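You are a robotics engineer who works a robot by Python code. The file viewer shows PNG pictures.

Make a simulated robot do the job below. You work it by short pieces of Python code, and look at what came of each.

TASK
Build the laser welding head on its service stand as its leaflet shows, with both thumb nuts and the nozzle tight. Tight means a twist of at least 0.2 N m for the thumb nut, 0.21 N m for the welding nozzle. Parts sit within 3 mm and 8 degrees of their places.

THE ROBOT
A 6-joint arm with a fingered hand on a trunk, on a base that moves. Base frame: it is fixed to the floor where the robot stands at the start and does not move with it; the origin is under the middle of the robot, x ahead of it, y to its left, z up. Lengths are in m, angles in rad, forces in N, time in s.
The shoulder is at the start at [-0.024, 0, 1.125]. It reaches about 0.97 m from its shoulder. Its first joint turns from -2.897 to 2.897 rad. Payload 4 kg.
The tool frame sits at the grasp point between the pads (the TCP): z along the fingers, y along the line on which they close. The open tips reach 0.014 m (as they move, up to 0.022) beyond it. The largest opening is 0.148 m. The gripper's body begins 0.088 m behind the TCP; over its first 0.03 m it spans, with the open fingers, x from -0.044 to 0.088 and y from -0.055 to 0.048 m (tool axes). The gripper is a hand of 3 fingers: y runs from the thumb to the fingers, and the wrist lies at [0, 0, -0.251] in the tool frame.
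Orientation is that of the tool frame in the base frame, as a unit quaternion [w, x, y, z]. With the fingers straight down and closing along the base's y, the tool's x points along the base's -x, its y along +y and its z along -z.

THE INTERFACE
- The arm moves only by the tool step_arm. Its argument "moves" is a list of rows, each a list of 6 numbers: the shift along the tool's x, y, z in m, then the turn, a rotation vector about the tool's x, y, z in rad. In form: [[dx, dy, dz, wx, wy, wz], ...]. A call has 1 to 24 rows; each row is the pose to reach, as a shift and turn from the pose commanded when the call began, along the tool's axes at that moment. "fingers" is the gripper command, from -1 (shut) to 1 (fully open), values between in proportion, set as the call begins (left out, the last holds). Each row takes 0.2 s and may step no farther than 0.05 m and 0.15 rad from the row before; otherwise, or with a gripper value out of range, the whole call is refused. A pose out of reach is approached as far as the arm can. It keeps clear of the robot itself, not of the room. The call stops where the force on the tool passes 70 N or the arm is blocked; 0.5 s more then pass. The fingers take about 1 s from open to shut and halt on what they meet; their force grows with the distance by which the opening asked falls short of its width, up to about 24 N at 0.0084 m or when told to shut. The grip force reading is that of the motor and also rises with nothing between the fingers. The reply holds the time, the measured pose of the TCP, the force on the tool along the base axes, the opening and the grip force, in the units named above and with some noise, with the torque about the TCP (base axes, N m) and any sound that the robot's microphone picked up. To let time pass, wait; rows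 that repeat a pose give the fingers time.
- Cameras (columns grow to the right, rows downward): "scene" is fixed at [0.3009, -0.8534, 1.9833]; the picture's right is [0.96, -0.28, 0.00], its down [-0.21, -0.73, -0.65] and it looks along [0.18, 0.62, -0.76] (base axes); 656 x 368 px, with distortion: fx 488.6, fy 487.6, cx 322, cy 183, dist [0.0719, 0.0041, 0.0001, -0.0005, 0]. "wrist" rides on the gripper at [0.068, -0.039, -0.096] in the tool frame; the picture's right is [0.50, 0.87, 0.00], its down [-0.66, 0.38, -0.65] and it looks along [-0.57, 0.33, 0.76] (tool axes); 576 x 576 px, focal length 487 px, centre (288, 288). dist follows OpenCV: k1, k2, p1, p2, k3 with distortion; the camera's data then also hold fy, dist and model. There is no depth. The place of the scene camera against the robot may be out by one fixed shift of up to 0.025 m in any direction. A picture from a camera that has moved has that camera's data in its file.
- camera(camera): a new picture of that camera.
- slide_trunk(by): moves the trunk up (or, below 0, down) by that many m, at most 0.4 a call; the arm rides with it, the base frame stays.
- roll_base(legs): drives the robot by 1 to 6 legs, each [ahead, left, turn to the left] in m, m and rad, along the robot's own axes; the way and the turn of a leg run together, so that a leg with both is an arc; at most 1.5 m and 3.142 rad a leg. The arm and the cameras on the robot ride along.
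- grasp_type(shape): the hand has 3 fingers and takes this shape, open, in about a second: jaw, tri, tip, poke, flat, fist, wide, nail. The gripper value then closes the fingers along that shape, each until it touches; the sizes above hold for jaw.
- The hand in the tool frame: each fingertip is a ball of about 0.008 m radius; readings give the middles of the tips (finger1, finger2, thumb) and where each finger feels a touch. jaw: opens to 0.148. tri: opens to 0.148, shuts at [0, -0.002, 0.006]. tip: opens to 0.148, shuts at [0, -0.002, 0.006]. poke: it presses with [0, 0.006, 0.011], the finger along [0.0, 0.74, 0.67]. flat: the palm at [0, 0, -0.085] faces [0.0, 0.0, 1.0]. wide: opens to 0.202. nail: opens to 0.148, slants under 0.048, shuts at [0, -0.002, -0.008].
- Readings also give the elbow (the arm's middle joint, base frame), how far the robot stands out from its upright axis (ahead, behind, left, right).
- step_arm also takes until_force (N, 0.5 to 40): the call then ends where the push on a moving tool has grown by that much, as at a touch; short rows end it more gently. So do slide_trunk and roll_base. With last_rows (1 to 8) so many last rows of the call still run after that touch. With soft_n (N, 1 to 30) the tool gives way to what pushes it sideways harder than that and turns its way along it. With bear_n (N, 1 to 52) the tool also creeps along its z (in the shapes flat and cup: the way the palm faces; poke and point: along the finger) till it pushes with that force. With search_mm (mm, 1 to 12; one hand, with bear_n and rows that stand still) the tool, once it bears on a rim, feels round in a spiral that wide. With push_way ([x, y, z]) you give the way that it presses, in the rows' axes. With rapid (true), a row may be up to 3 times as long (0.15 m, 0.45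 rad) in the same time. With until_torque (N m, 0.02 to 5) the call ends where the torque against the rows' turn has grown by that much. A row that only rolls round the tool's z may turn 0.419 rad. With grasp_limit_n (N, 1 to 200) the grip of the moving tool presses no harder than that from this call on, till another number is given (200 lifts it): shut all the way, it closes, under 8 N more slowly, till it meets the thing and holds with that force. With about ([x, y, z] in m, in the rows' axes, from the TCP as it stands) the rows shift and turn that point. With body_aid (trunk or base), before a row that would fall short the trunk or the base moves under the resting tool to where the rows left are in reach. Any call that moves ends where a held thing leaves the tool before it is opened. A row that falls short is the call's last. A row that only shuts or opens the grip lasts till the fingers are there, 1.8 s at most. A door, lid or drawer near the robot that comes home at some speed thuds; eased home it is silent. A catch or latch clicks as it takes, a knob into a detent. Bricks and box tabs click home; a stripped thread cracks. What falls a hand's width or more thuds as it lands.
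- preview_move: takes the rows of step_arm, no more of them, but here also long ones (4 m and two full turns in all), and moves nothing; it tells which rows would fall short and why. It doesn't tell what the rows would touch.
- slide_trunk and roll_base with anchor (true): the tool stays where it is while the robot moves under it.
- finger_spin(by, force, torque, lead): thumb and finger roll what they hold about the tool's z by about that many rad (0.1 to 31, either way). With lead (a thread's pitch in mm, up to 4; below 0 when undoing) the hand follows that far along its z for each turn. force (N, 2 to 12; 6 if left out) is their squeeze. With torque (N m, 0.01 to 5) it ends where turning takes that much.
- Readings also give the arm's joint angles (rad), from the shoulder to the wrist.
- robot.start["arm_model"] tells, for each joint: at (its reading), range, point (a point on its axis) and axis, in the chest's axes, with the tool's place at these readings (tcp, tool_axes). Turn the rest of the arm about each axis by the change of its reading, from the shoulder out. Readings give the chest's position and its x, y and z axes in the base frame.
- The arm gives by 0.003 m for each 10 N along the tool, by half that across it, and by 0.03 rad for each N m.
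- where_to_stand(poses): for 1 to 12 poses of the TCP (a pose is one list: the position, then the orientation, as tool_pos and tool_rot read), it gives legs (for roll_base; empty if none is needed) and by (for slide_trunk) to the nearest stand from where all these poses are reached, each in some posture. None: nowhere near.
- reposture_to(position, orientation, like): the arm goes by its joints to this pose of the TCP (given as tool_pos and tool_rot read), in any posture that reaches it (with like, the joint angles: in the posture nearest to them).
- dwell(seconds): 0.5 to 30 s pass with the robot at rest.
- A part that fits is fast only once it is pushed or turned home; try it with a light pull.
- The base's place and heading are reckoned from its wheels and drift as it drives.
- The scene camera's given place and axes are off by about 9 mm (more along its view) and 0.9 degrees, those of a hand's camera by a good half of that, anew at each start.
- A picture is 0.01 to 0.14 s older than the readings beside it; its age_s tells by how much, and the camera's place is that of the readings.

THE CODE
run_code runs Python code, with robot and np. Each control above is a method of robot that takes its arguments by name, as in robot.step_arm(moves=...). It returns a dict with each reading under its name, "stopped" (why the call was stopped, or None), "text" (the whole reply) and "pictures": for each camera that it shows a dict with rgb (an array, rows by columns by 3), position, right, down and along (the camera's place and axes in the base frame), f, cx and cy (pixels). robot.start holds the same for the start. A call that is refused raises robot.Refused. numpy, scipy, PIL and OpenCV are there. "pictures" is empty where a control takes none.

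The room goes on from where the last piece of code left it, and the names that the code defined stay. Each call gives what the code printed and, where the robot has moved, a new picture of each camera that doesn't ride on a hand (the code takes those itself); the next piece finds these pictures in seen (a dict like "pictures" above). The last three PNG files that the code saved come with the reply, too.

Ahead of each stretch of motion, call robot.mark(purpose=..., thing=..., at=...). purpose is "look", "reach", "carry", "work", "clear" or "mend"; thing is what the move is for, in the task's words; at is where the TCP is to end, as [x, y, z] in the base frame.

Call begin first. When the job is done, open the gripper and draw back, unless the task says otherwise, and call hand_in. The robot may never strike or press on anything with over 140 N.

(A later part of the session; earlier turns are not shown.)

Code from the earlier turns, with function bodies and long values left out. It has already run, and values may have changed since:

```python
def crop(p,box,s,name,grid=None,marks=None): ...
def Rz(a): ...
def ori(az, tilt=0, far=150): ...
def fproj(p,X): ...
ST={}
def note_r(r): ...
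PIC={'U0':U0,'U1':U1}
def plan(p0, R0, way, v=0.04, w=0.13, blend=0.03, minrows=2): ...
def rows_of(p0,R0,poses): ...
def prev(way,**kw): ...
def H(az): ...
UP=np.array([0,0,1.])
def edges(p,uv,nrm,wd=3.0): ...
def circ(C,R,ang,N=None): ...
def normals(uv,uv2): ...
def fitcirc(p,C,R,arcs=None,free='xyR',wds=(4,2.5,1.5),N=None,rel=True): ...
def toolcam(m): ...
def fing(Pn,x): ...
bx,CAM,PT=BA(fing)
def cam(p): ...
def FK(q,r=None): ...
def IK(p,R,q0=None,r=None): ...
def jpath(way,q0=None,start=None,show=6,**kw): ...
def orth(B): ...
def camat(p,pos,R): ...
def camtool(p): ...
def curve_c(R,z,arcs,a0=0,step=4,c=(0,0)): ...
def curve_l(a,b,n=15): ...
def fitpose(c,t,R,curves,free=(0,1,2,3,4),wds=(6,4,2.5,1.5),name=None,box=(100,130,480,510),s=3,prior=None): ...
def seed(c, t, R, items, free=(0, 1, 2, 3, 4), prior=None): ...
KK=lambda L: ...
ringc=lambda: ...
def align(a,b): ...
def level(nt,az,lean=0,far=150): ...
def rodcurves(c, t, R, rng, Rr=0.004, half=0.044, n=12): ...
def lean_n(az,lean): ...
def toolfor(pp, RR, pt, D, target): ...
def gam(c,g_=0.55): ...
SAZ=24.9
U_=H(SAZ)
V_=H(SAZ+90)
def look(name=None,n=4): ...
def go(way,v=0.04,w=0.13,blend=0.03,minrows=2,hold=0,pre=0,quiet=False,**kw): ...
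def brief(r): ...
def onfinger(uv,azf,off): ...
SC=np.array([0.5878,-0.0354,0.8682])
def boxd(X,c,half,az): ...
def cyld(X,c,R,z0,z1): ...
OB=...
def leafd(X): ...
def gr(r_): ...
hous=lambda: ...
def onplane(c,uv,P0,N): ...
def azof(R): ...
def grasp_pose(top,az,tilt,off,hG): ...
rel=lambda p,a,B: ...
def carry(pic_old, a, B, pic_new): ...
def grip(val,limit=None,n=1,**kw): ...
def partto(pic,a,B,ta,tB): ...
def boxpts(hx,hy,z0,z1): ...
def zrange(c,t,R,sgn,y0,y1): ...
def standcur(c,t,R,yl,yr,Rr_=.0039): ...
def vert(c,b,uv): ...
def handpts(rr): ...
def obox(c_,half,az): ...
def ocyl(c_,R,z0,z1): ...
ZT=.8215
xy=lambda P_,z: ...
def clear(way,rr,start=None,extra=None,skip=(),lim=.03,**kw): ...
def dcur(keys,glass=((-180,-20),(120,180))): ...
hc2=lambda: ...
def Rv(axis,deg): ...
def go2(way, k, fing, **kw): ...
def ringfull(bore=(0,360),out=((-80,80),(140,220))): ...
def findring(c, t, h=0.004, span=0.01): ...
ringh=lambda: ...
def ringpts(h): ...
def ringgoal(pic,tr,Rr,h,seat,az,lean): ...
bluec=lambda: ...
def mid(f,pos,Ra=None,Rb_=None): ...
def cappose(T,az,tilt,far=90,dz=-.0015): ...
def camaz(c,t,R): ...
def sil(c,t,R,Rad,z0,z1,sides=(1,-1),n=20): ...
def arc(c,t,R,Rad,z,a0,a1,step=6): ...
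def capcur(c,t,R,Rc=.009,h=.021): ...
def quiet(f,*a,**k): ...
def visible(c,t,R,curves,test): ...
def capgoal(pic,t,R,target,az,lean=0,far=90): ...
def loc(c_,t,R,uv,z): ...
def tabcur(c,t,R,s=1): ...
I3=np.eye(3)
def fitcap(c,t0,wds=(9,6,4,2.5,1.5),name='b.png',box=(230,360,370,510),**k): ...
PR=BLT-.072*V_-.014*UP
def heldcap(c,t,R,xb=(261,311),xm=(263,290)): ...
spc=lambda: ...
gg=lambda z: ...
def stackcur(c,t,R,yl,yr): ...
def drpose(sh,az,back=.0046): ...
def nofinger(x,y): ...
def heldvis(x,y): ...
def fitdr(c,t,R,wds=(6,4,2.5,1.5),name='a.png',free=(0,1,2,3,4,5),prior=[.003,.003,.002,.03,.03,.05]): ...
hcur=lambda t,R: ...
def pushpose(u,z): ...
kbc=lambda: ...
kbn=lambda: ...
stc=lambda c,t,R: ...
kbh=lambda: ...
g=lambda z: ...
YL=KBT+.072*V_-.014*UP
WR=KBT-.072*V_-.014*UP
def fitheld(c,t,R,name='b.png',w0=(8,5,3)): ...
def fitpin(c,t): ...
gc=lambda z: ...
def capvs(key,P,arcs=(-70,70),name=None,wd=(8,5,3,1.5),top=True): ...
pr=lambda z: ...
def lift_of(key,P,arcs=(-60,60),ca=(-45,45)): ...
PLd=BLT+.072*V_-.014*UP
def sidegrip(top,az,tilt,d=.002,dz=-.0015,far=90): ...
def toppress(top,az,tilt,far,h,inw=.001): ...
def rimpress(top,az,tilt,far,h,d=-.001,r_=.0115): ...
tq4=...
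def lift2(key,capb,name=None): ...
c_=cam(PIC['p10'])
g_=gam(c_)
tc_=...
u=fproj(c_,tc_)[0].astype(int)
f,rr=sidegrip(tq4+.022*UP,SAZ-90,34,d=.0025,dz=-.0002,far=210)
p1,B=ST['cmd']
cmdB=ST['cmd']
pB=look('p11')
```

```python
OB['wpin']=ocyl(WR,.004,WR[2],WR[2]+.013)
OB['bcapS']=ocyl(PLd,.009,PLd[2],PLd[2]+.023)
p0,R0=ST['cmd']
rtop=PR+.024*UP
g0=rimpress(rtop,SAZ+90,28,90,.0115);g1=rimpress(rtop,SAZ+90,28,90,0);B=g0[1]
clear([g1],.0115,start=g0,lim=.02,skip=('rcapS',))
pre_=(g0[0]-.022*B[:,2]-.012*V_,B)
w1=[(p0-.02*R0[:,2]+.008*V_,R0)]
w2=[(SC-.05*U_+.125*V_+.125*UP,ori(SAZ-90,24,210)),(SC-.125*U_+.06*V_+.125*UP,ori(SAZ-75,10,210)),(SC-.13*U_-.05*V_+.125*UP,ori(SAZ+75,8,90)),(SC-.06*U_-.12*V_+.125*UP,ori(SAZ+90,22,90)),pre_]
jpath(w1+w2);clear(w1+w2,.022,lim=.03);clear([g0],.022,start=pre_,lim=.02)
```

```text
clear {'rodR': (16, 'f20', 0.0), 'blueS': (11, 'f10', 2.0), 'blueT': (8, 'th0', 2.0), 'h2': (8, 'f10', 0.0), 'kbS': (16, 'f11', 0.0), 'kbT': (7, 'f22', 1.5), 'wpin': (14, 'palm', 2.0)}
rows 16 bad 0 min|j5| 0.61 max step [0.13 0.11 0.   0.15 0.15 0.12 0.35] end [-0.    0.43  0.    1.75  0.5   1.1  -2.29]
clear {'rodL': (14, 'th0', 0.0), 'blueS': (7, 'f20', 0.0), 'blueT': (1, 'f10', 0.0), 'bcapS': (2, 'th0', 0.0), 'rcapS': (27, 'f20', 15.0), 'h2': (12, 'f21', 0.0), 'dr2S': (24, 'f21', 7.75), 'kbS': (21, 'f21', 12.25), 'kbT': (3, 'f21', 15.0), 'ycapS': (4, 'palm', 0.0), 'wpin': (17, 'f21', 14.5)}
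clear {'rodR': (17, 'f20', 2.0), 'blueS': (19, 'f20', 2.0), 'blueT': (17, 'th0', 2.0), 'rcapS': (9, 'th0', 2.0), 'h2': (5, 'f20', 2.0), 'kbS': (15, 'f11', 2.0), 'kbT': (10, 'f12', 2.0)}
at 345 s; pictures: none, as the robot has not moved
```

```python
pre_=(g0[0]-.014*B[:,2]-.022*V_,B)
w2=[(SC-.05*U_+.125*V_+.125*UP,ori(SAZ-90,24,210)),(SC-.125*U_+.06*V_+.12*UP,ori(SAZ-75,10,210)),(SC-.13*U_-.06*V_+.115*UP,ori(SAZ+75,8,90)),(SC-.035*U_-.145*V_+.115*UP,ori(SAZ+90,26,90)),pre_]
jpath(w1+w2);clear(w2,.022,start=w1[-1],lim=.03,blend=.02)
robot.mark(purpose='clear',thing='blue cap',at=w1[-1][0].tolist())
r=grip(gr(.0215),limit=200)
r=go(w1,v=.01)
pq=look('p12')
robot.mark(purpose='mend',thing='red cap',at=g0[0].tolist())
r=go(w2,v=.036,w=.12,blend=.02)
p=look('q1');c=cam(p)
crop(gam(cam(pq)),(160,220,460,480),3.2,'b.png',grid=20)
crop(gam(c),(0,0,576,576),1.8,'a.png',grid=40,marks=fproj(c,np.vstack([k[0] for k in capcur(c,PR,I3,.009,.022)])+PR+.002*UP))
```

```text
rows 16 bad 0 min|j5| 0.58 max step [0.13 0.11 0.   0.16 0.16 0.14 0.37] end [ 0.01  0.45  0.    1.74  0.5   1.1  -2.31]
clear {'blueT': (26, 'f10', 0.0), 'bcapS': (14, 'th0', 0.0), 'rcapS': (26, 'f20', 15.0), 'h2': (23, 'f20', 0.0), 'dr2S': (22, 'f21', 6.75), 'kbS': (23, 'f21', 4.0), 'kbT': (7, 'f21', 2.75), 'ycapS': (18, 'f21', 2.5)}
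t: 346.7 | tool_pos: [0.5567, 0.0377, 0.9615] | force: [0.8, 0.1, 0.5] | mean force: [0.26, -0.22, -0.03] | moment: [0.03, -0.01, 0.01] | finger_gap: 0.027 | finger_force: 0.0 | fingertips: [[0.0174, 0.0099, 0.0055], [-0.0178, 0.0107, 0.0053], [0.0001, -0.0211, 0.0061]] | joint angles: [-0.902, 0.574, 0.0, 1.749, -0.698, 1.157, 0.38]
t: 347.7 | tool_pos: [0.5479, 0.0559, 0.9773] | force: [-0.2, -0.2, 0.5] | moment: [-0.02, 0.02, -0.01] | finger_gap: 0.027 | finger_force: 0.1 | fingertips: [[0.0185, 0.011, 0.0068], [-0.0178, 0.0107, 0.0053], [0.0001, -0.0211, 0.0061]] | joint angles: [-0.939, 0.567, 0.0, 1.709, -0.67, 1.211, 0.372]
  err mm [-0.6  1.  -0.8] deg [-0.26 -0.2  -0.1 ]
t: 351.6 | tool_pos: [0.6352, -0.1337, 0.9869] | force: [-0.2, 0.7, -0.4] | moment: [0.01, -0.02, 0.01] | finger_gap: 0.0268 | finger_force: 0.1 | fingertips: [[0.0185, 0.011, 0.0068], [-0.0178, 0.0107, 0.0053], [0.0001, -0.0211, 0.0061]] | joint angles: [0.003, 0.449, 0.0, 1.74, 0.496, 1.094, -2.302]
  err mm [ 1.4  0.9 -0.8] deg [-0.3  -0.07  0.04]
at 352 s; pictures: scene, b.png, a.png
```

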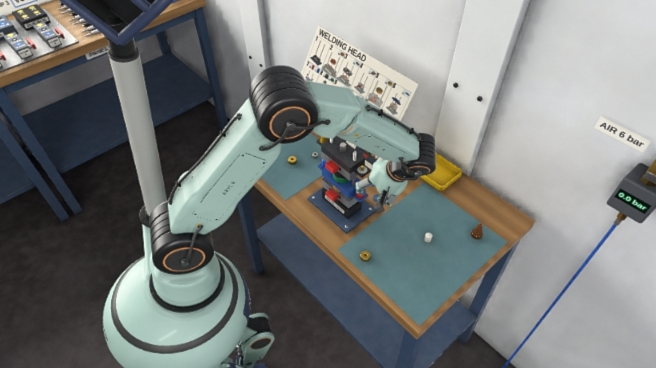

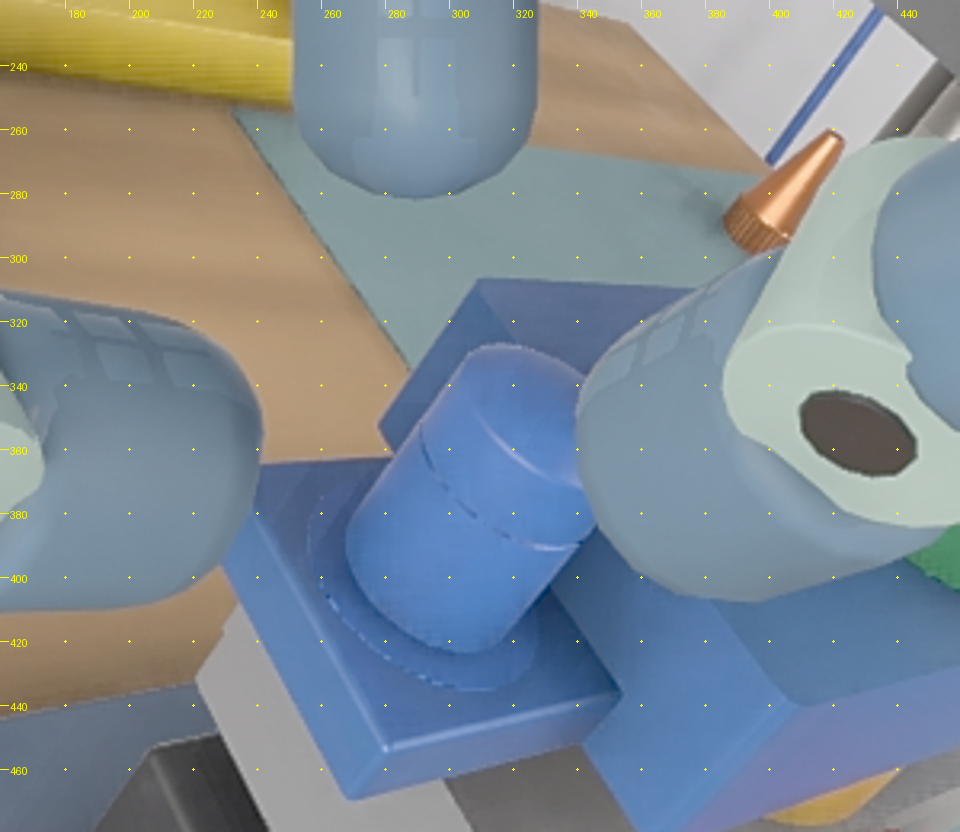

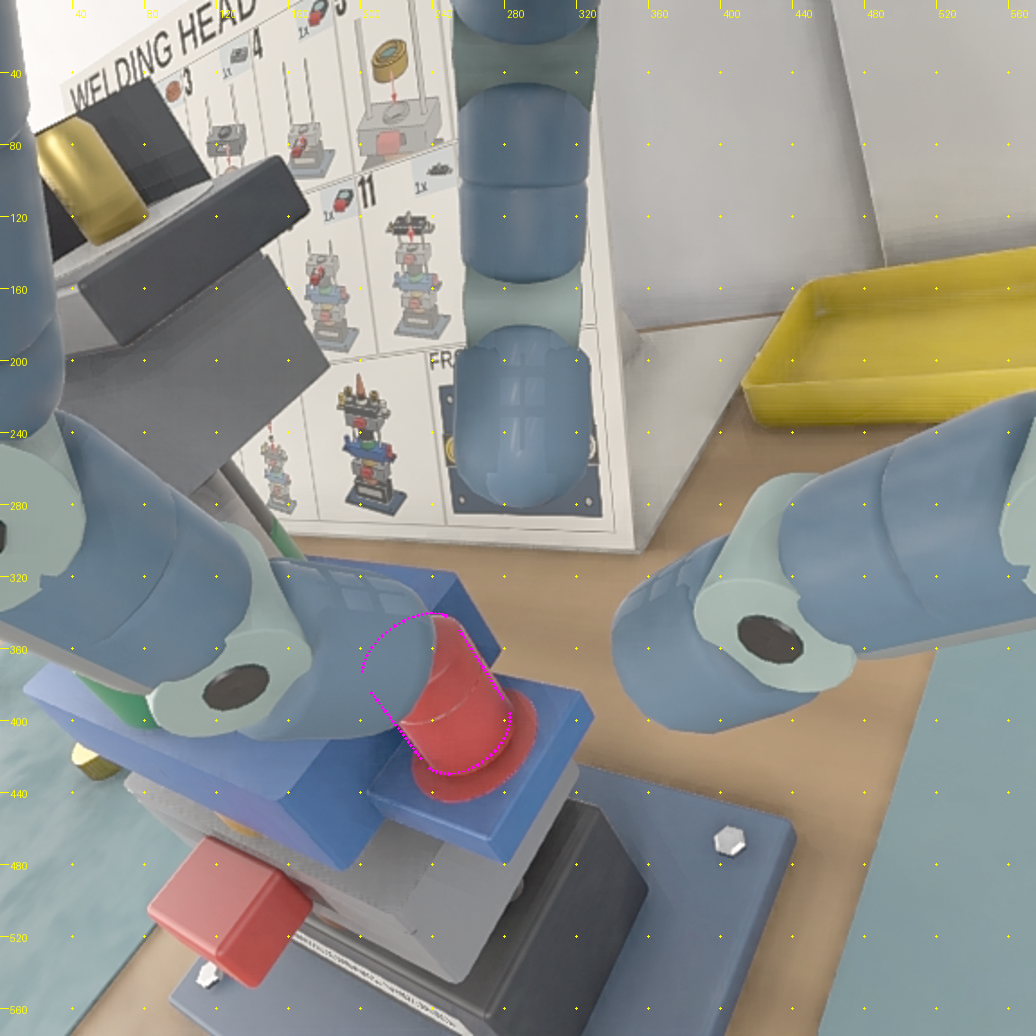

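```python
Rp=Rz(SAZ+180-.7)
tp,Rp=fitpose(gam(c),PR,Rp,[curve_l([-.0158,.004,-.0002],[-.0158,.013,-.0002],12),curve_l([.0158,-.013,-.0078],[.0158,.013,-.0078],25),curve_l([-.014,.0148,-.0078],[.014,.0148,-.0078],25),curve_c(.0126,.0003,[(-20,140)]),curve_l([.028,-.02,-.0078],[.028,-.06,-.0078],25)],free=(0,1,2,5),wds=(5,3,1.5),name='b.png',box=(170,320,350,500),s=5)
print(tp-PR)
rtop=tp+.0242*UP
g0=rimpress(rtop,SAZ+90,28,90,.0115);g1=rimpress(rtop,SAZ+90,28,90,0)
robot.mark(purpose='work',thing='red cap',at=g1[0].tolist())
r=go([g0],v=.007,fingers=gr(.0118),until_force=3)
p=look('q2');c=cam(p)
crop(gam(c),(160,220,460,480),3.2,'a.png',grid=20,marks=fproj(c,np.vstack([k[0] for k in capcur(c,tp,I3,.009,.022)])+tp+.0022*UP))
```

```text
fit [ 0.6183 -0.101   0.9363] rot [0.   0.   0.41] med 0.17 p80 0.36 sd [0.     0.0003 0.0003 0.002 ]
[ 0.0002 -0.0003 -0.0011]
t: 353.4 | tool_pos: [0.6216, -0.1077, 0.9758] | force: [0.3, -0.6, 0.0] | moment: [0.01, 0.01, -0.02] | finger_gap: 0.0076 | finger_force: 0.0 | fingertips: [[0.01, 0.0057, 0.0056], [-0.0098, 0.0063, 0.0058], [-0.0001, -0.0116, 0.0062]] | joint angles: [-0.045, 0.447, 0.0, 1.794, 0.527, 1.035, -2.295]
  err mm [0.2 1.1 0.5] deg [ 0.06  0.08 -0.14]
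at 353 s; pictures: scene, b.png, a.png
```

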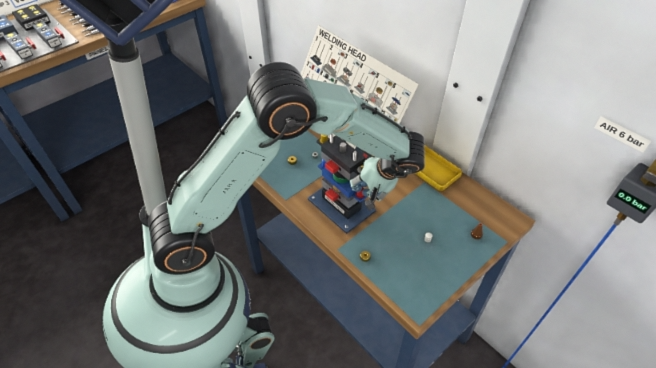

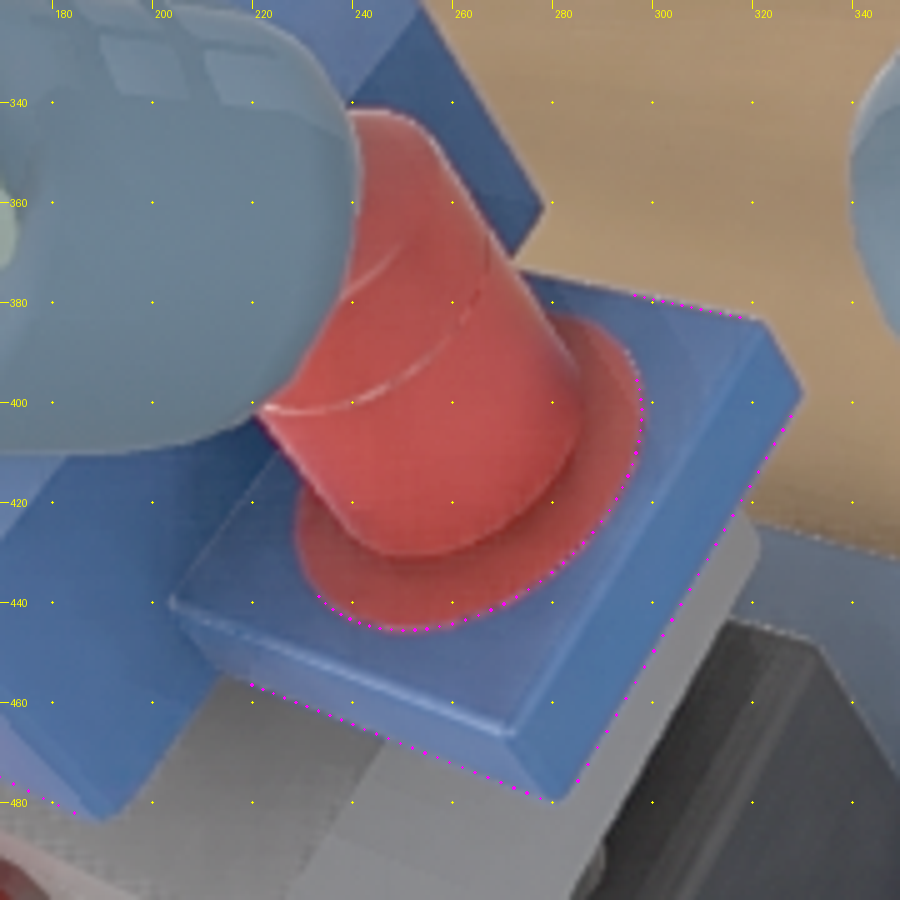

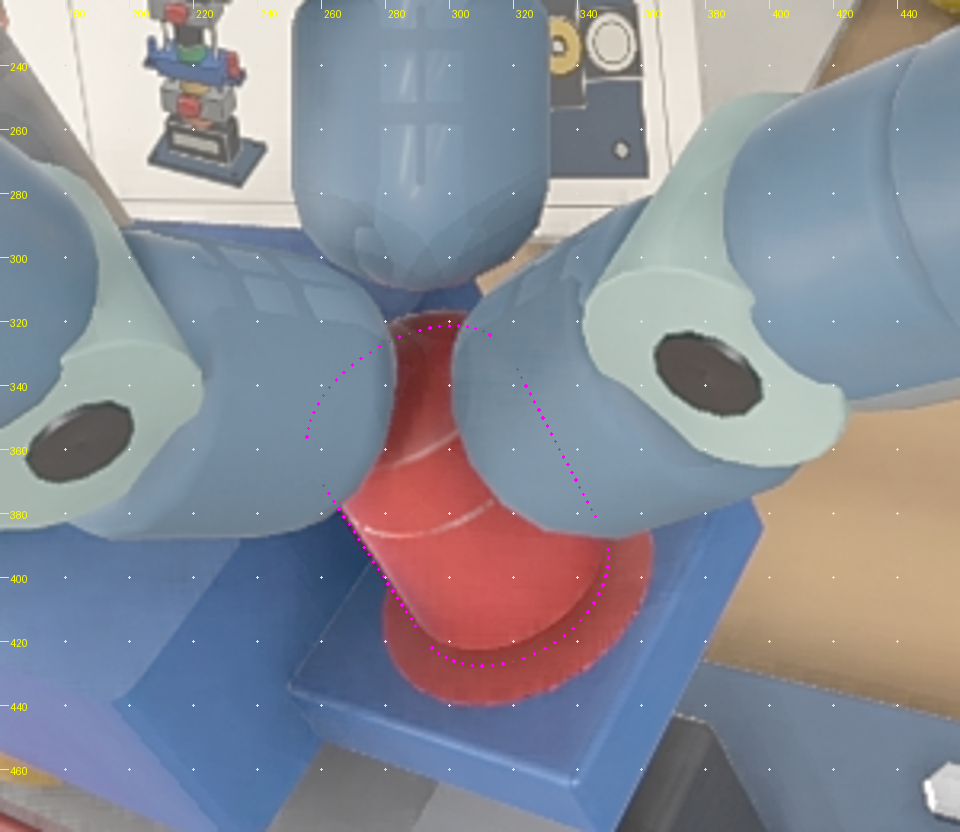

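```python
tp2,Rp=fitpose(gam(c),tp,Rp,[curve_l([.0158,-.013,-.0078],[.0158,.013,-.0078],25),curve_l([-.010,.0148,-.0078],[.014,.0148,-.0078],25),curve_c(.0126,.0003,[(-40,110)]),curve_l([.028,-.02,-.0078],[.028,-.05,-.0078],25),curve_l([.018,-.0155,-.0078],[.026,-.0155,-.0078],8)],free=(0,1,2),wds=(7,5,3,1.5),name='b.png',box=(160,300,420,490),s=3.6)
print(tp2-tp)
rtop=tp2+.0242*UP
gz=lambda h:rimpress(rtop,SAZ+90,28,90,h)
print(gz(.0115)[0]-ST['cmd'][0])
r=go([gz(.009),gz(-.008)],v=.002,blend=.001,until_force=17)
cmdB=ST['cmd']
pB=look('q3');ST['cmd']=cmdB
crop(gam(cam(pB)),(160,220,460,480),3.2,'a.png',grid=20)
```

```text
fit [ 0.6186 -0.1006  0.9375] rot [0. 0. 0.] med 0.12 p80 0.24 sd [0.     0.0002 0.0003]
[0.0003 0.0004 0.0012]
[-0.0005 -0.0001  0.0002]
t: 355.9 | tool_pos: [0.622, -0.1085, 0.9692] | force: [-1.0, 0.4, 6.7] | moment: [0.02, 0.06, 0.01] | finger_gap: 0.0066 | finger_force: 0.0 | fingertips: [[0.0114, 0.0053, 0.0055], [-0.0105, 0.005, 0.0059], [-0.0001, -0.0116, 0.0062]] | touch: [[0.0078, 0.0028, 0.0112], [-0.0061, 0.0028, 0.0121], [0.0004, -0.0064, 0.0099]] | joint angles: [-0.044, 0.457, 0.0, 1.798, 0.534, 1.026, -2.307] | heard: snap | stopped in row 10: the force on the tool changed by as much as was asked; the commanded pose now lies on the row's line, as far along as the tool got
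  err mm [-0.4  0.6 12.6] deg [ 0.37  0.17 -0.11]
at 356 s; pictures: scene, b.png, a.png
```

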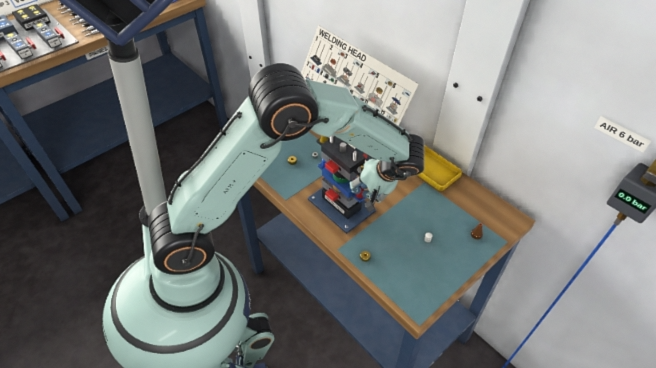

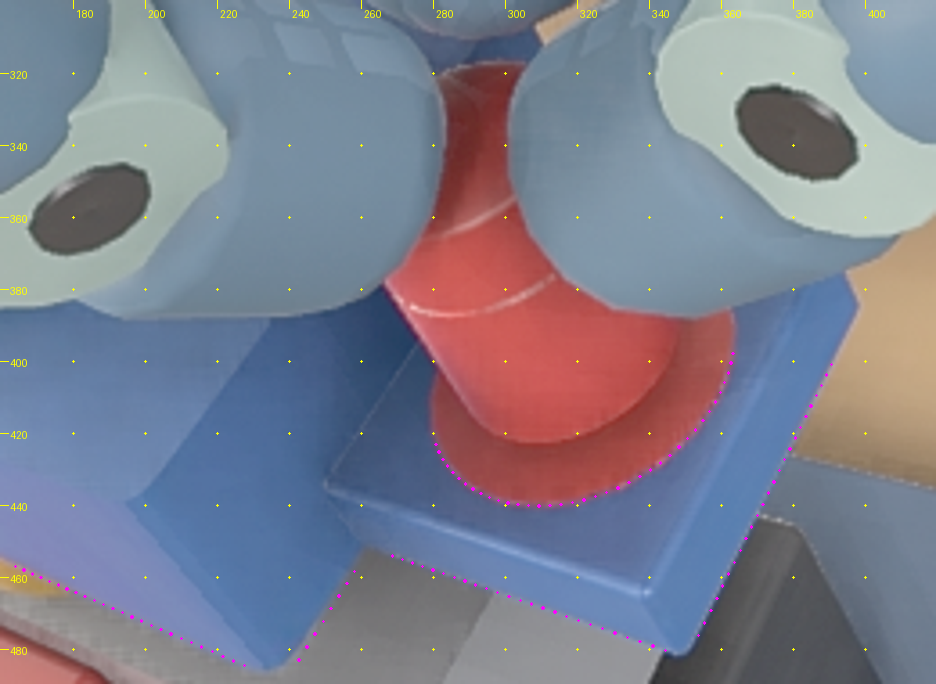

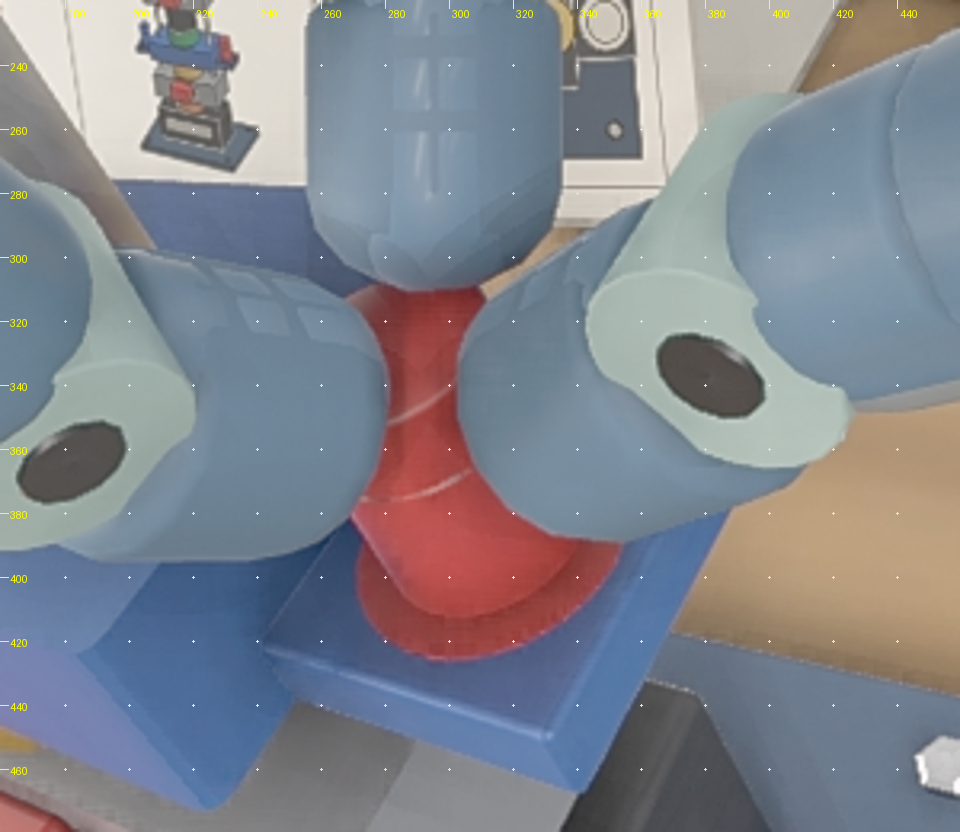

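```python
f,rr=sidegrip(tp2+.0227*UP,SAZ+90,28,d=.002,dz=-.001,far=90)
clear([f],.0205,lim=.02,skip=('rcapS',));print(f[0]-ST['cmd'][0])
r=go([f],v=.003,pre=2,fingers=gr(.0205))
r=grip(-1,limit=6)
p1,B=ST['cmd']
r=go([(p1+.005*UP,B)],v=.001,until_force=2)
cmdB=ST['cmd'];print(cmdB[0]-p1)
pB=look('q4');ST['cmd']=cmdB
crop(gam(cam(pB)),(160,220,460,480),3.2,'a.png',grid=20)
```

```text
clear {'rodR': (16, 'f10', 2.0), 'blueS': (7, 'f20', 2.0), 'blueT': (4, 'th0', 2.0), 'h2': (8, 'f11', 0.0), 'kbS': (17, 'f11', 0.0), 'kbT': (7, 'f12', 2.0), 'wpin': (11, 'palm', 2.0)}
[-0.0003  0.0007 -0.0083]
t: 358.7 | tool_pos: [0.6208, -0.107, 0.9578] | force: [-0.6, 0.6, 0.0] | moment: [0.0, -0.01, -0.03] | finger_gap: 0.0244 | finger_force: 0.0 | fingertips: [[0.018, 0.0105, 0.0059], [-0.0171, 0.0112, 0.0058], [0.0001, -0.0195, 0.0055]] | joint angles: [-0.045, 0.475, 0.0, 1.808, 0.541, 1.0, -2.32]
  err mm [-1.1  0.8 -4. ] deg [ 0.18  0.14 -0.09]
t: 360.3 | tool_pos: [0.6201, -0.1079, 0.958] | force: [-0.2, 1.1, 1.4] | mean force: [-0.16, -0.42, 0.34] | moment: [0.0, 0.0, 0.01] | finger_gap: 0.0146 | finger_force: 6.0 | fingertips: [[0.0141, 0.0071, 0.0062], [-0.0151, 0.0073, 0.0065], [0.0006, -0.0114, 0.0046]] | touch: [[0.0079, 0.0059, 0.0066], [-0.0094, 0.006, 0.0051], [0.0003, -0.0056, 0.0072]] | joint angles: [-0.045, 0.473, 0.0, 1.81, 0.539, 1.0, -2.318]
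t: 361.7 | tool_pos: [0.6203, -0.1076, 0.9585] | force: [0.4, 0.2, -1.0] | moment: [-0.03, 0.02, -0.02] | finger_gap: 0.0145 | finger_force: 6.0 | fingertips: [[0.0141, 0.0071, 0.0062], [-0.0151, 0.0073, 0.0065], [-0.0011, -0.0125, 0.0036]] | touch: [[0.0084, 0.0055, 0.0056], [-0.009, 0.0064, 0.0053], [0.0, -0.0063, 0.0075]] | joint angles: [-0.047, 0.471, 0.0, 1.81, 0.539, 1.0, -2.316] | stopped in row 4: the force on the tool changed by as much as was asked; the commanded pose now lies on the row's line, as far along as the tool got
  err mm [-1.7  0.6 -7.6] deg [ 0.15  0.21 -0.11]
[0. 0. 0.]
at 362 s; pictures: scene, a.png
```

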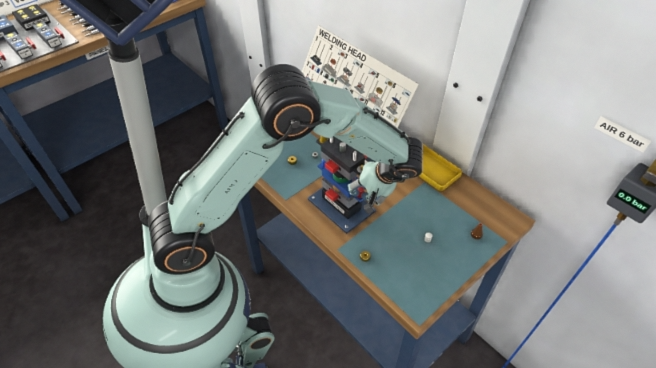

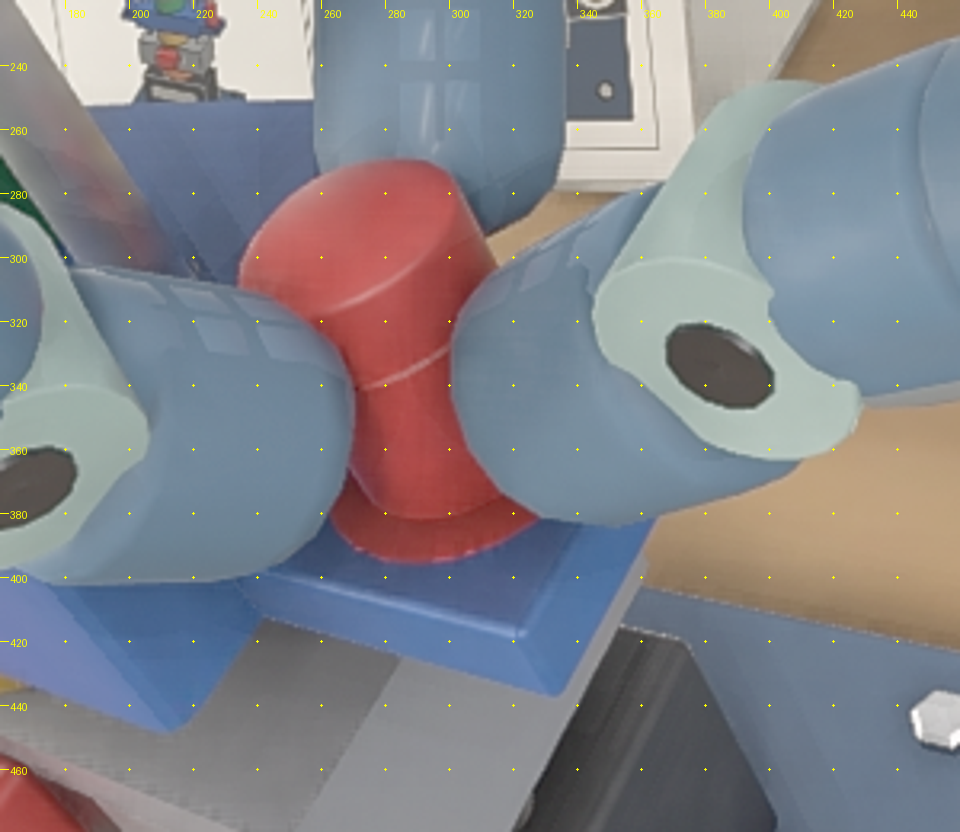

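```python
import inspect
c=look('s0')
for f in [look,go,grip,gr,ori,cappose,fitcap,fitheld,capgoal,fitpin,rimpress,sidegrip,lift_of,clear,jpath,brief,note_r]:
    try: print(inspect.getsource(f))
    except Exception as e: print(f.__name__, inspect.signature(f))
print(ST.keys()); print(OB.keys() if hasattr(OB,'keys') else [o[0] for o in OB])
print(PT)
```

```text
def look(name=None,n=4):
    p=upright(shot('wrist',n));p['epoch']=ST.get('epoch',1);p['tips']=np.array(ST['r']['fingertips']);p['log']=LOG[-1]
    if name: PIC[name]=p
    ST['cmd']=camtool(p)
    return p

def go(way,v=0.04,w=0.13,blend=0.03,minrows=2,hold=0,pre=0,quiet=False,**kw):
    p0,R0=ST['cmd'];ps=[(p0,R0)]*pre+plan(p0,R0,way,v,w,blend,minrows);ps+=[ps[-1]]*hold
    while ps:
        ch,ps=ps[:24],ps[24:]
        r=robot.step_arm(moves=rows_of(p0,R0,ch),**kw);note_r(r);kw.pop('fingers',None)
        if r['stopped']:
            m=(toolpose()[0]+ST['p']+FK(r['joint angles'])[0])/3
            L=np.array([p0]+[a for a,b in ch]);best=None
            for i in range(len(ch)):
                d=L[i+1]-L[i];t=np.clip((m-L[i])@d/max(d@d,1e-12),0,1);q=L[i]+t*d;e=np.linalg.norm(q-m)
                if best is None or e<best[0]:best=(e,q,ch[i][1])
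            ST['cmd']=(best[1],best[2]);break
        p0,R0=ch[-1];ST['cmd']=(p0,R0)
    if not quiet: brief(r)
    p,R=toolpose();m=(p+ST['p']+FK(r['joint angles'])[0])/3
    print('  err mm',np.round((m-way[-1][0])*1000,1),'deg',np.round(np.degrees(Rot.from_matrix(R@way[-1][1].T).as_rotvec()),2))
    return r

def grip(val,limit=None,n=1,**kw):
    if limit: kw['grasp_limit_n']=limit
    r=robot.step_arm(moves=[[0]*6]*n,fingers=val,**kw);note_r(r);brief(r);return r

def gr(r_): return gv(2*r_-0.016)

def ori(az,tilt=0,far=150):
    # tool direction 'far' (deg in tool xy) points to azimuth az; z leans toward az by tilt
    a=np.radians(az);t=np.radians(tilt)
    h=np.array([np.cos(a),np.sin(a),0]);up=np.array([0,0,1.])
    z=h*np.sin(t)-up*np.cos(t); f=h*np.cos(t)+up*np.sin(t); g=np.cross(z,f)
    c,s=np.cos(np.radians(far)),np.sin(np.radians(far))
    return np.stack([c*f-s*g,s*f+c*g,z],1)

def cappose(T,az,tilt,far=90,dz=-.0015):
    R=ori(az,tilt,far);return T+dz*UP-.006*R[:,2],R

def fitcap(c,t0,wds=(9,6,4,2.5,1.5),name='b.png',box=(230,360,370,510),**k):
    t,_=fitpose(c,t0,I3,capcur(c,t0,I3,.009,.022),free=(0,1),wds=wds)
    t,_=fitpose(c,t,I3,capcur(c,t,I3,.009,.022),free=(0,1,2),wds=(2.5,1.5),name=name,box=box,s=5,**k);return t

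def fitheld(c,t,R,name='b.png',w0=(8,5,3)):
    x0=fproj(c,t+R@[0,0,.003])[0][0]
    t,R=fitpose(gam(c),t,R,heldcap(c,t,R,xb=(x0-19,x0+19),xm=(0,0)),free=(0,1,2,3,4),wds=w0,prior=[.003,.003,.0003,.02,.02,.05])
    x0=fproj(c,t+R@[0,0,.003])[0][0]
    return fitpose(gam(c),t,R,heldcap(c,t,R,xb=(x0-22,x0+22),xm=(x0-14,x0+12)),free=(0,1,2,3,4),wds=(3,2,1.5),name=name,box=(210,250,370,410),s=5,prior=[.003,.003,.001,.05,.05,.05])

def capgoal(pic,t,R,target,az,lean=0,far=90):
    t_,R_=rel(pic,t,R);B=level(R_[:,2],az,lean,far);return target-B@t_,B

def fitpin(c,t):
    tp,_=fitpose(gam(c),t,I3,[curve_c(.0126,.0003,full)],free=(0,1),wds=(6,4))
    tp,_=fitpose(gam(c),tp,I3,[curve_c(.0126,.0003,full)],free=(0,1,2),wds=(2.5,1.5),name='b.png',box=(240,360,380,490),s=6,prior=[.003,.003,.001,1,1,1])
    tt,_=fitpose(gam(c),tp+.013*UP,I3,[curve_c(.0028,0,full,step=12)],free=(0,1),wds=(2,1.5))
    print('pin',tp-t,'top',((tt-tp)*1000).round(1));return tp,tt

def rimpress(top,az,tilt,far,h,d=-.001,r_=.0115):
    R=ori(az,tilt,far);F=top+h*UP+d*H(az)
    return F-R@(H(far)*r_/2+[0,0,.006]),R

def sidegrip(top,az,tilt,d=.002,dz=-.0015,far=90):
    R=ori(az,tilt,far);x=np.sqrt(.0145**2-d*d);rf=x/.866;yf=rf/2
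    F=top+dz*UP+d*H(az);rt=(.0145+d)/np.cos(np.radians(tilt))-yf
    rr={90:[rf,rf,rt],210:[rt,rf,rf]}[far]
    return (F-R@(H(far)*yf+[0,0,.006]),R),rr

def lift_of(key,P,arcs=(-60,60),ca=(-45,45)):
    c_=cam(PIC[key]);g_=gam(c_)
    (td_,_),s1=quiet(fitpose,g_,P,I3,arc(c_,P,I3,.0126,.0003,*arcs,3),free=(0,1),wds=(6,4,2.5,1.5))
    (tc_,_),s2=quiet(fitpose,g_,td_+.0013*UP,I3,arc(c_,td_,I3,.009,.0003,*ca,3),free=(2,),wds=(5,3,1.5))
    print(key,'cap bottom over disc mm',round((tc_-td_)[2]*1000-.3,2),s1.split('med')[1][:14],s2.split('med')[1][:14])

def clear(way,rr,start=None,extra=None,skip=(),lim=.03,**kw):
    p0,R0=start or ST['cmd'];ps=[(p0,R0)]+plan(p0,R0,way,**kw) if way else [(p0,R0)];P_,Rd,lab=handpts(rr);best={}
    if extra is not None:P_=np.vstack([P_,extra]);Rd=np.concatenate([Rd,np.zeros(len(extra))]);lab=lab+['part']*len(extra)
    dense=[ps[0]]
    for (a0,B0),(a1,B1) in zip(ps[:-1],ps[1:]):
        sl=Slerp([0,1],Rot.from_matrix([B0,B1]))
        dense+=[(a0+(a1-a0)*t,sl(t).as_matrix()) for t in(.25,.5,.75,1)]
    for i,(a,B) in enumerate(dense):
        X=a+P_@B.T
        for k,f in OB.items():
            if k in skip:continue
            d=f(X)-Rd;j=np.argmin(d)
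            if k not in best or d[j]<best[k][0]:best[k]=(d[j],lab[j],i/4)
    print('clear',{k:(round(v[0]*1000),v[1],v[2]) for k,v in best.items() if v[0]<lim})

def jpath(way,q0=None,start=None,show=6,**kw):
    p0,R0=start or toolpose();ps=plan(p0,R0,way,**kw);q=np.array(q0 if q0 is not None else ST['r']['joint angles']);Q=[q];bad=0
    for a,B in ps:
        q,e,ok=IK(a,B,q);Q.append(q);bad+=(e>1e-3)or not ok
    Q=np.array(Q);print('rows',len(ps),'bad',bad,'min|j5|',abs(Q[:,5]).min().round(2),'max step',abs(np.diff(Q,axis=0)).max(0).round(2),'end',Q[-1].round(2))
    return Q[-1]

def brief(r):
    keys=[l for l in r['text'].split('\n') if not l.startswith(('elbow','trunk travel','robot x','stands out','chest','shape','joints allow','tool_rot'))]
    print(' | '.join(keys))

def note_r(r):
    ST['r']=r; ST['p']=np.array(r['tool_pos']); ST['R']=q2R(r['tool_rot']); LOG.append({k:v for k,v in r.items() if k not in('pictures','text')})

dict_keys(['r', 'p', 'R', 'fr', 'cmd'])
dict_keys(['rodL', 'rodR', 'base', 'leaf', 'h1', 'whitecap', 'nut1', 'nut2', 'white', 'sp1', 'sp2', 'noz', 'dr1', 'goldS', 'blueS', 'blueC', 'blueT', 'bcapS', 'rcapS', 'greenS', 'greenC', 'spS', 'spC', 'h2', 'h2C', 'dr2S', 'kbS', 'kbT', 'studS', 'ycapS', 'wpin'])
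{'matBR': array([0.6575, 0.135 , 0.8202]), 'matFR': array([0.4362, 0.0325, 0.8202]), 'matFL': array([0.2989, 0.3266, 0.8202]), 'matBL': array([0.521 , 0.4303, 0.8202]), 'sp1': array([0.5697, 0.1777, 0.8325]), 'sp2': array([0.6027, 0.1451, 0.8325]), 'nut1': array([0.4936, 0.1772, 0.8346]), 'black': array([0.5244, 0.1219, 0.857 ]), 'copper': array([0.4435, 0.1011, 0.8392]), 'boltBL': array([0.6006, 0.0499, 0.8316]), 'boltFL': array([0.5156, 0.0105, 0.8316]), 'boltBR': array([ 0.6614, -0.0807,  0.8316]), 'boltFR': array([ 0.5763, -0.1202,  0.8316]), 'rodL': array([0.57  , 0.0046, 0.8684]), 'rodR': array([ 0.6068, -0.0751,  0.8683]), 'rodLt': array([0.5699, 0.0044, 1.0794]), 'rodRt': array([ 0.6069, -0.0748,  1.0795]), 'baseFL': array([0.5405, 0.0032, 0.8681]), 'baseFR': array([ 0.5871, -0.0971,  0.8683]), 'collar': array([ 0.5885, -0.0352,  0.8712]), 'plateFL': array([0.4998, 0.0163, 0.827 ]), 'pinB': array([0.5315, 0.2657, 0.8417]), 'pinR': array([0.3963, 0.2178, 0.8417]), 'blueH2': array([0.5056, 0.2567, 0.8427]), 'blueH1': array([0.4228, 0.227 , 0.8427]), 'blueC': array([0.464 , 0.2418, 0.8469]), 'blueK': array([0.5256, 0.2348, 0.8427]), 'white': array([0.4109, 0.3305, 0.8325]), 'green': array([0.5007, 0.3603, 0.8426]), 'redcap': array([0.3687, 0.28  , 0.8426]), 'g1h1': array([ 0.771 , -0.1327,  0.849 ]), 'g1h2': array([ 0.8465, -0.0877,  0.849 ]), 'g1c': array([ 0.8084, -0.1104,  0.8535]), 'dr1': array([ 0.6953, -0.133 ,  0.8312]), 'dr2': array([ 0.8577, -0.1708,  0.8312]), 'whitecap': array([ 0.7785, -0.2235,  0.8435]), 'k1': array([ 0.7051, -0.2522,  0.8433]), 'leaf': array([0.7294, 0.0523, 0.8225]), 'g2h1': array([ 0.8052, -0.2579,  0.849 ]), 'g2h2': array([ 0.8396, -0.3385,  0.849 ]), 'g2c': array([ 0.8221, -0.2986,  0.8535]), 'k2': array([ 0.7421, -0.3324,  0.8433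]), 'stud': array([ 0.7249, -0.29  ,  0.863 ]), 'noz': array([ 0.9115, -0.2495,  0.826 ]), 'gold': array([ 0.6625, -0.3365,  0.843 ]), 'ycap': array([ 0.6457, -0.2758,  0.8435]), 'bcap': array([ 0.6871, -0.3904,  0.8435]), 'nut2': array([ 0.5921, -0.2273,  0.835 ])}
at 362 s; pictures: none, as the robot has not moved
```

```python
print(robot.dwell.__doc__)
print(ST['r']['text'])
from PIL import Image
Image.fromarray(PIC['s0']['rgb']).save('a.png')
```

```text
None
t: 361.7
tool_pos: [0.6203, -0.1076, 0.9585]
tool_rot: [-0.052, -0.208, 0.947, 0.239]
force: [0.4, 0.2, -1.0]
moment: [-0.03, 0.02, -0.02]
finger_gap: 0.0145
finger_force: 6.0
shape: jaw
fingertips: [[0.0141, 0.0071, 0.0062], [-0.0151, 0.0073, 0.0065], [-0.0011, -0.0125, 0.0036]]
touch: [[0.0084, 0.0055, 0.0056], [-0.009, 0.0064, 0.0053], [0.0, -0.0063, 0.0075]]
joint angles: [-0.047, 0.471, 0.0, 1.81, 0.539, 1.0, -2.316]
elbow: [0.4113, -0.2251, 1.4108]
joints allow a turn about the tool's z of: [5.236, -0.698]
trunk travel left (down, up): [-0.275, 0.042]
robot x, y, heading: [0.1912, -0.2382, -0.004]
stands out: [0.534, 0.278, 0.349, 0.26]
chest position: [0.1384, -0.2362, 1.1283]
chest axes: [[0.9912, -0.0027, -0.1322], [0.0027, 1.0, -0.0001], [0.1322, -0.0003, 0.9912]]
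stopped in row 4: the force on the tool changed by as much as was asked; the commanded pose now lies on the row's line, as far along as the tool got
at 362 s; pictures: a.png
```

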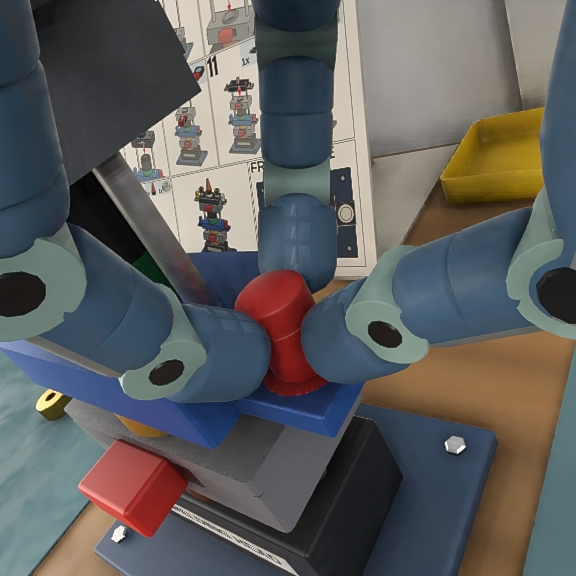

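```python
print(ST['cmd'],WR,YL)
p0,R0=ST['cmd']
T=np.array([.7782,-.2235,ZT+.022])
for az in (SAZ+90,SAZ+60,SAZ+30,SAZ,SAZ-30):
    g=cappose(T,az,0,90,dz=-.0035);hv=(g[0]+.048*UP,g[1])
    w1=(p0-.028*R0[:,2]-.012*V_,R0)
    way=[w1,hv]
    print(az);jpath(way);clear(way,.0215,skip=('rcapS',))
    clear([g],.026,start=hv,skip=('whitecap',))
```

```text
(array([ 0.6208, -0.1076,  0.9581]), array([[-0.9079, -0.3685, -0.2001],
       [-0.4193,  0.8003,  0.4285],
       [ 0.0022,  0.4729, -0.8811]])) [ 0.6181 -0.1007  1.0374] [0.5575 0.0299 1.0374]
114.9
rows 8 bad 0 min|j5| 0.9 max step [0.02 0.06 0.   0.08 0.1  0.04 0.07] end [-0.02  0.76  0.    1.35 -0.    0.9  -1.98]
clear {'rodR': (15, 'f20', 0.0), 'blueS': (4, 'f10', 0.0), 'blueT': (2, 'th0', 0.0), 'h2': (10, 'f21', 0.0), 'kbS': (22, 'f22', 0.0), 'kbT': (7, 'f22', 0.0), 'wpin': (8, 'palm', 0.0)}
clear {}
84.9
rows 8 bad 0 min|j5| 0.9 max step [0.02 0.06 0.   0.08 0.11 0.05 0.17] end [-0.02  0.76  0.    1.35 -0.    0.9  -1.46]
clear {'rodR': (15, 'f20', 0.0), 'blueS': (4, 'f10', 0.0), 'blueT': (2, 'th0', 0.0), 'h2': (10, 'f21', 0.0), 'kbS': (22, 'f22', 0.0), 'kbT': (7, 'f22', 0.0), 'wpin': (8, 'palm', 0.0)}
clear {}
54.9
rows 12 bad 0 min|j5| 0.86 max step [0.02 0.05 0.   0.06 0.07 0.04 0.16] end [-0.02  0.76  0.    1.35 -0.    0.9  -0.93]
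clear {'rodR': (15, 'f20', 0.0), 'blueS': (4, 'f10', 0.0), 'blueT': (2, 'th0', 0.0), 'h2': (10, 'f21', 0.0), 'kbS': (22, 'f22', 0.0), 'kbT': (7, 'f22', 0.0), 'wpin': (8, 'palm', 0.0)}
clear {}
24.9
rows 16 bad 0 min|j5| 0.82 max step [0.02 0.04 0.   0.06 0.06 0.04 0.16] end [-0.02  0.76  0.    1.35 -0.    0.9  -0.41]
clear {'rodR': (15, 'f20', 0.0), 'blueS': (4, 'f10', 0.0), 'blueT': (2, 'th0', 0.0), 'h2': (10, 'f21', 0.0), 'kbS': (22, 'f22', 0.0), 'kbT': (7, 'f22', 0.0), 'wpin': (8, 'palm', 0.0)}
clear {}
-5.100000000000001
rows 19 bad 0 min|j5| 0.77 max step [0.03 0.04 0.   0.06 0.06 0.04 0.17] end [-0.02  0.76  0.    1.35 -0.    0.9   0.11]
clear {'rodR': (15, 'f20', 0.0), 'blueS': (4, 'f10', 0.0), 'blueT': (2, 'th0', 0.0), 'h2': (10, 'f21', 0.0), 'kbS': (22, 'f22', 0.0), 'kbT': (7, 'f22', 0.0), 'wpin': (8, 'palm', 0.0)}
clear {}
at 362 s; pictures: none, as the robot has not moved
```

```python
p0,R0=ST['cmd']
T=np.array([.7782,-.2235,ZT+.022])
g=cappose(T,SAZ+90,0,90,dz=-.0035);hv=(g[0]+.048*UP,g[1])
w1=(p0-.026*R0[:,2]-.016*V_,R0)
robot.mark(purpose='clear',thing='red cap',at=w1[0].tolist())
grip(gr(.0205),limit=200)
go([w1],v=.02)
robot.mark(purpose='reach',thing='white cap',at=g[0].tolist())
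go([hv],v=.04,fingers=gr(.026))
c=cam(look('wc0'))
tw=fitcap(c,xy(T,ZT))
Image.fromarray(PIC['wc0']['rgb']).save('a.png')
```

```text
t: 363.0 | tool_pos: [0.6205, -0.1072, 0.9594] | force: [0.0, 0.7, -0.5] | mean force: [0.0, 0.18, -0.29] | moment: [-0.04, -0.01, -0.02] | finger_gap: 0.0248 | finger_force: 0.1 | fingertips: [[0.0183, 0.0103, 0.0049], [-0.0176, 0.0088, 0.0061], [-0.0006, -0.0202, 0.0051]] | joint angles: [-0.047, 0.471, 0.0, 1.81, 0.539, 1.002, -2.318]
t: 363.8 | tool_pos: [0.6323, -0.1343, 0.9834] | force: [0.1, -0.3, -0.2] | moment: [0.01, -0.02, -0.01] | finger_gap: 0.0248 | finger_force: 0.0 | fingertips: [[0.018, 0.0112, 0.0064], [-0.0176, 0.0088, 0.0061], [-0.0001, -0.0204, 0.0058]] | joint angles: [0.007, 0.456, 0.0, 1.751, 0.506, 1.087, -2.318]
  err mm [ 0.  -0.9  1.5] deg [ 0.01  0.01 -0.02]
t: 365.7 | tool_pos: [0.7792, -0.2225, 0.8951] | force: [0.1, 0.6, -0.6] | moment: [0.0, 0.03, -0.03] | finger_gap: 0.0351 | finger_force: 0.0 | fingertips: [[0.0229, 0.0133, 0.0066], [-0.0229, 0.0133, 0.0054], [-0.0005, -0.0256, 0.0057]] | joint angles: [-0.023, 0.763, 0.0, 1.344, 0.002, 0.902, -1.991]
  err mm [0.8 0.5 0.4] deg [0.16 0.09 0.25]
fit [ 0.7776 -0.2223  0.8215] rot [0. 0. 0.] med 0.06 p80 0.13 sd [0. 0.]
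fit [ 0.7776 -0.2224  0.8217] rot [0. 0. 0.] med 0.06 p80 0.14 sd [0.0001 0.0001 0.0003]
at 366 s; pictures: scene, b.png, a.png
```

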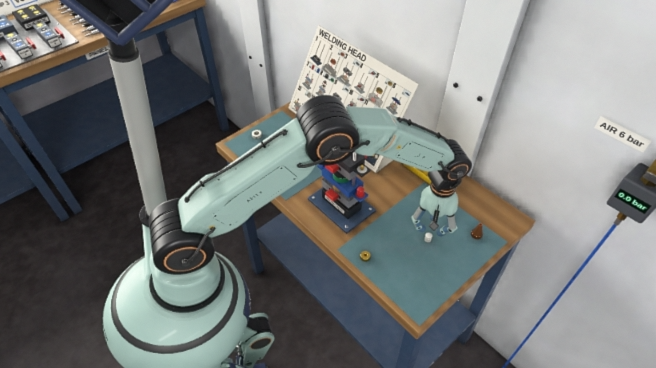

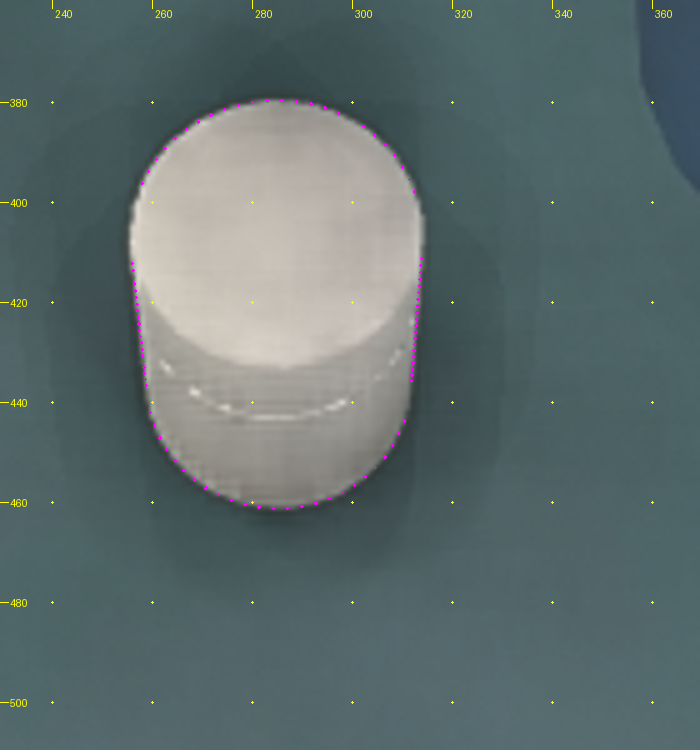

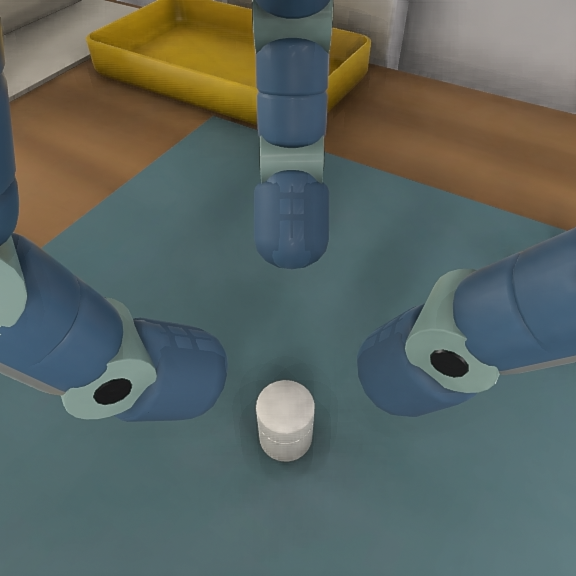

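```python
T=xy(tw,ZT+.022)
g=cappose(T,SAZ+90,0,90,dz=-.003)
go([g],v=.025)
r=grip(-1,limit=7)
if r['finger_force']<5: r=grip(-1,limit=7)
c=cam(look('wc1'))
th,Rh=fitheld(c,xy(tw,ZT),I3)
Image.fromarray(PIC['wc1']['rgb']).save('a.png')
print(rel(PIC['wc1'],th,Rh)[0])
```

```text
t: 366.5 | tool_pos: [0.7775, -0.2205, 0.8461] | force: [0.2, 0.4, 0.8] | moment: [-0.01, 0.0, 0.02] | finger_gap: 0.0351 | finger_force: 0.0 | fingertips: [[0.0229, 0.0133, 0.0066], [-0.0229, 0.0133, 0.0054], [-0.0005, -0.0256, 0.0057]] | joint angles: [-0.026, 0.84, 0.0, 1.351, 0.0, 0.819, -1.986]
  err mm [-0.4  1.4 -0.6] deg [ 0.19 -0.05  0.17]
t: 367.8 | tool_pos: [0.7776, -0.2204, 0.8458] | force: [0.1, -0.5, 0.6] | mean force: [-0.13, -0.24, 0.22] | moment: [0.01, 0.01, 0.02] | finger_gap: 0.0161 | finger_force: 6.9 | fingertips: [[0.012, 0.007, 0.0056], [-0.0116, 0.0066, 0.006], [0.0001, -0.0158, 0.0056]] | touch: [[0.0081, 0.003, 0.0052], [-0.007, 0.0032, 0.0061], [-0.0004, -0.0096, 0.0051]] | joint angles: [-0.026, 0.84, 0.0, 1.351, 0.002, 0.817, -1.986]
fit [ 0.7781 -0.2212  0.8218] rot [-1.97  2.66  0.  ] med 0.09 p80 0.14 sd [0.0002 0.0002 0.0007 0.0245 0.0209]
fit [ 0.7779 -0.2214  0.8225] rot [ 1.31 -0.97  0.  ] med 0.06 p80 0.14 sd [0.0001 0.0001 0.0003 0.0083 0.0079]
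[-0.0002 -0.0005  0.0243]
at 368 s; pictures: scene, b.png, a.png
```

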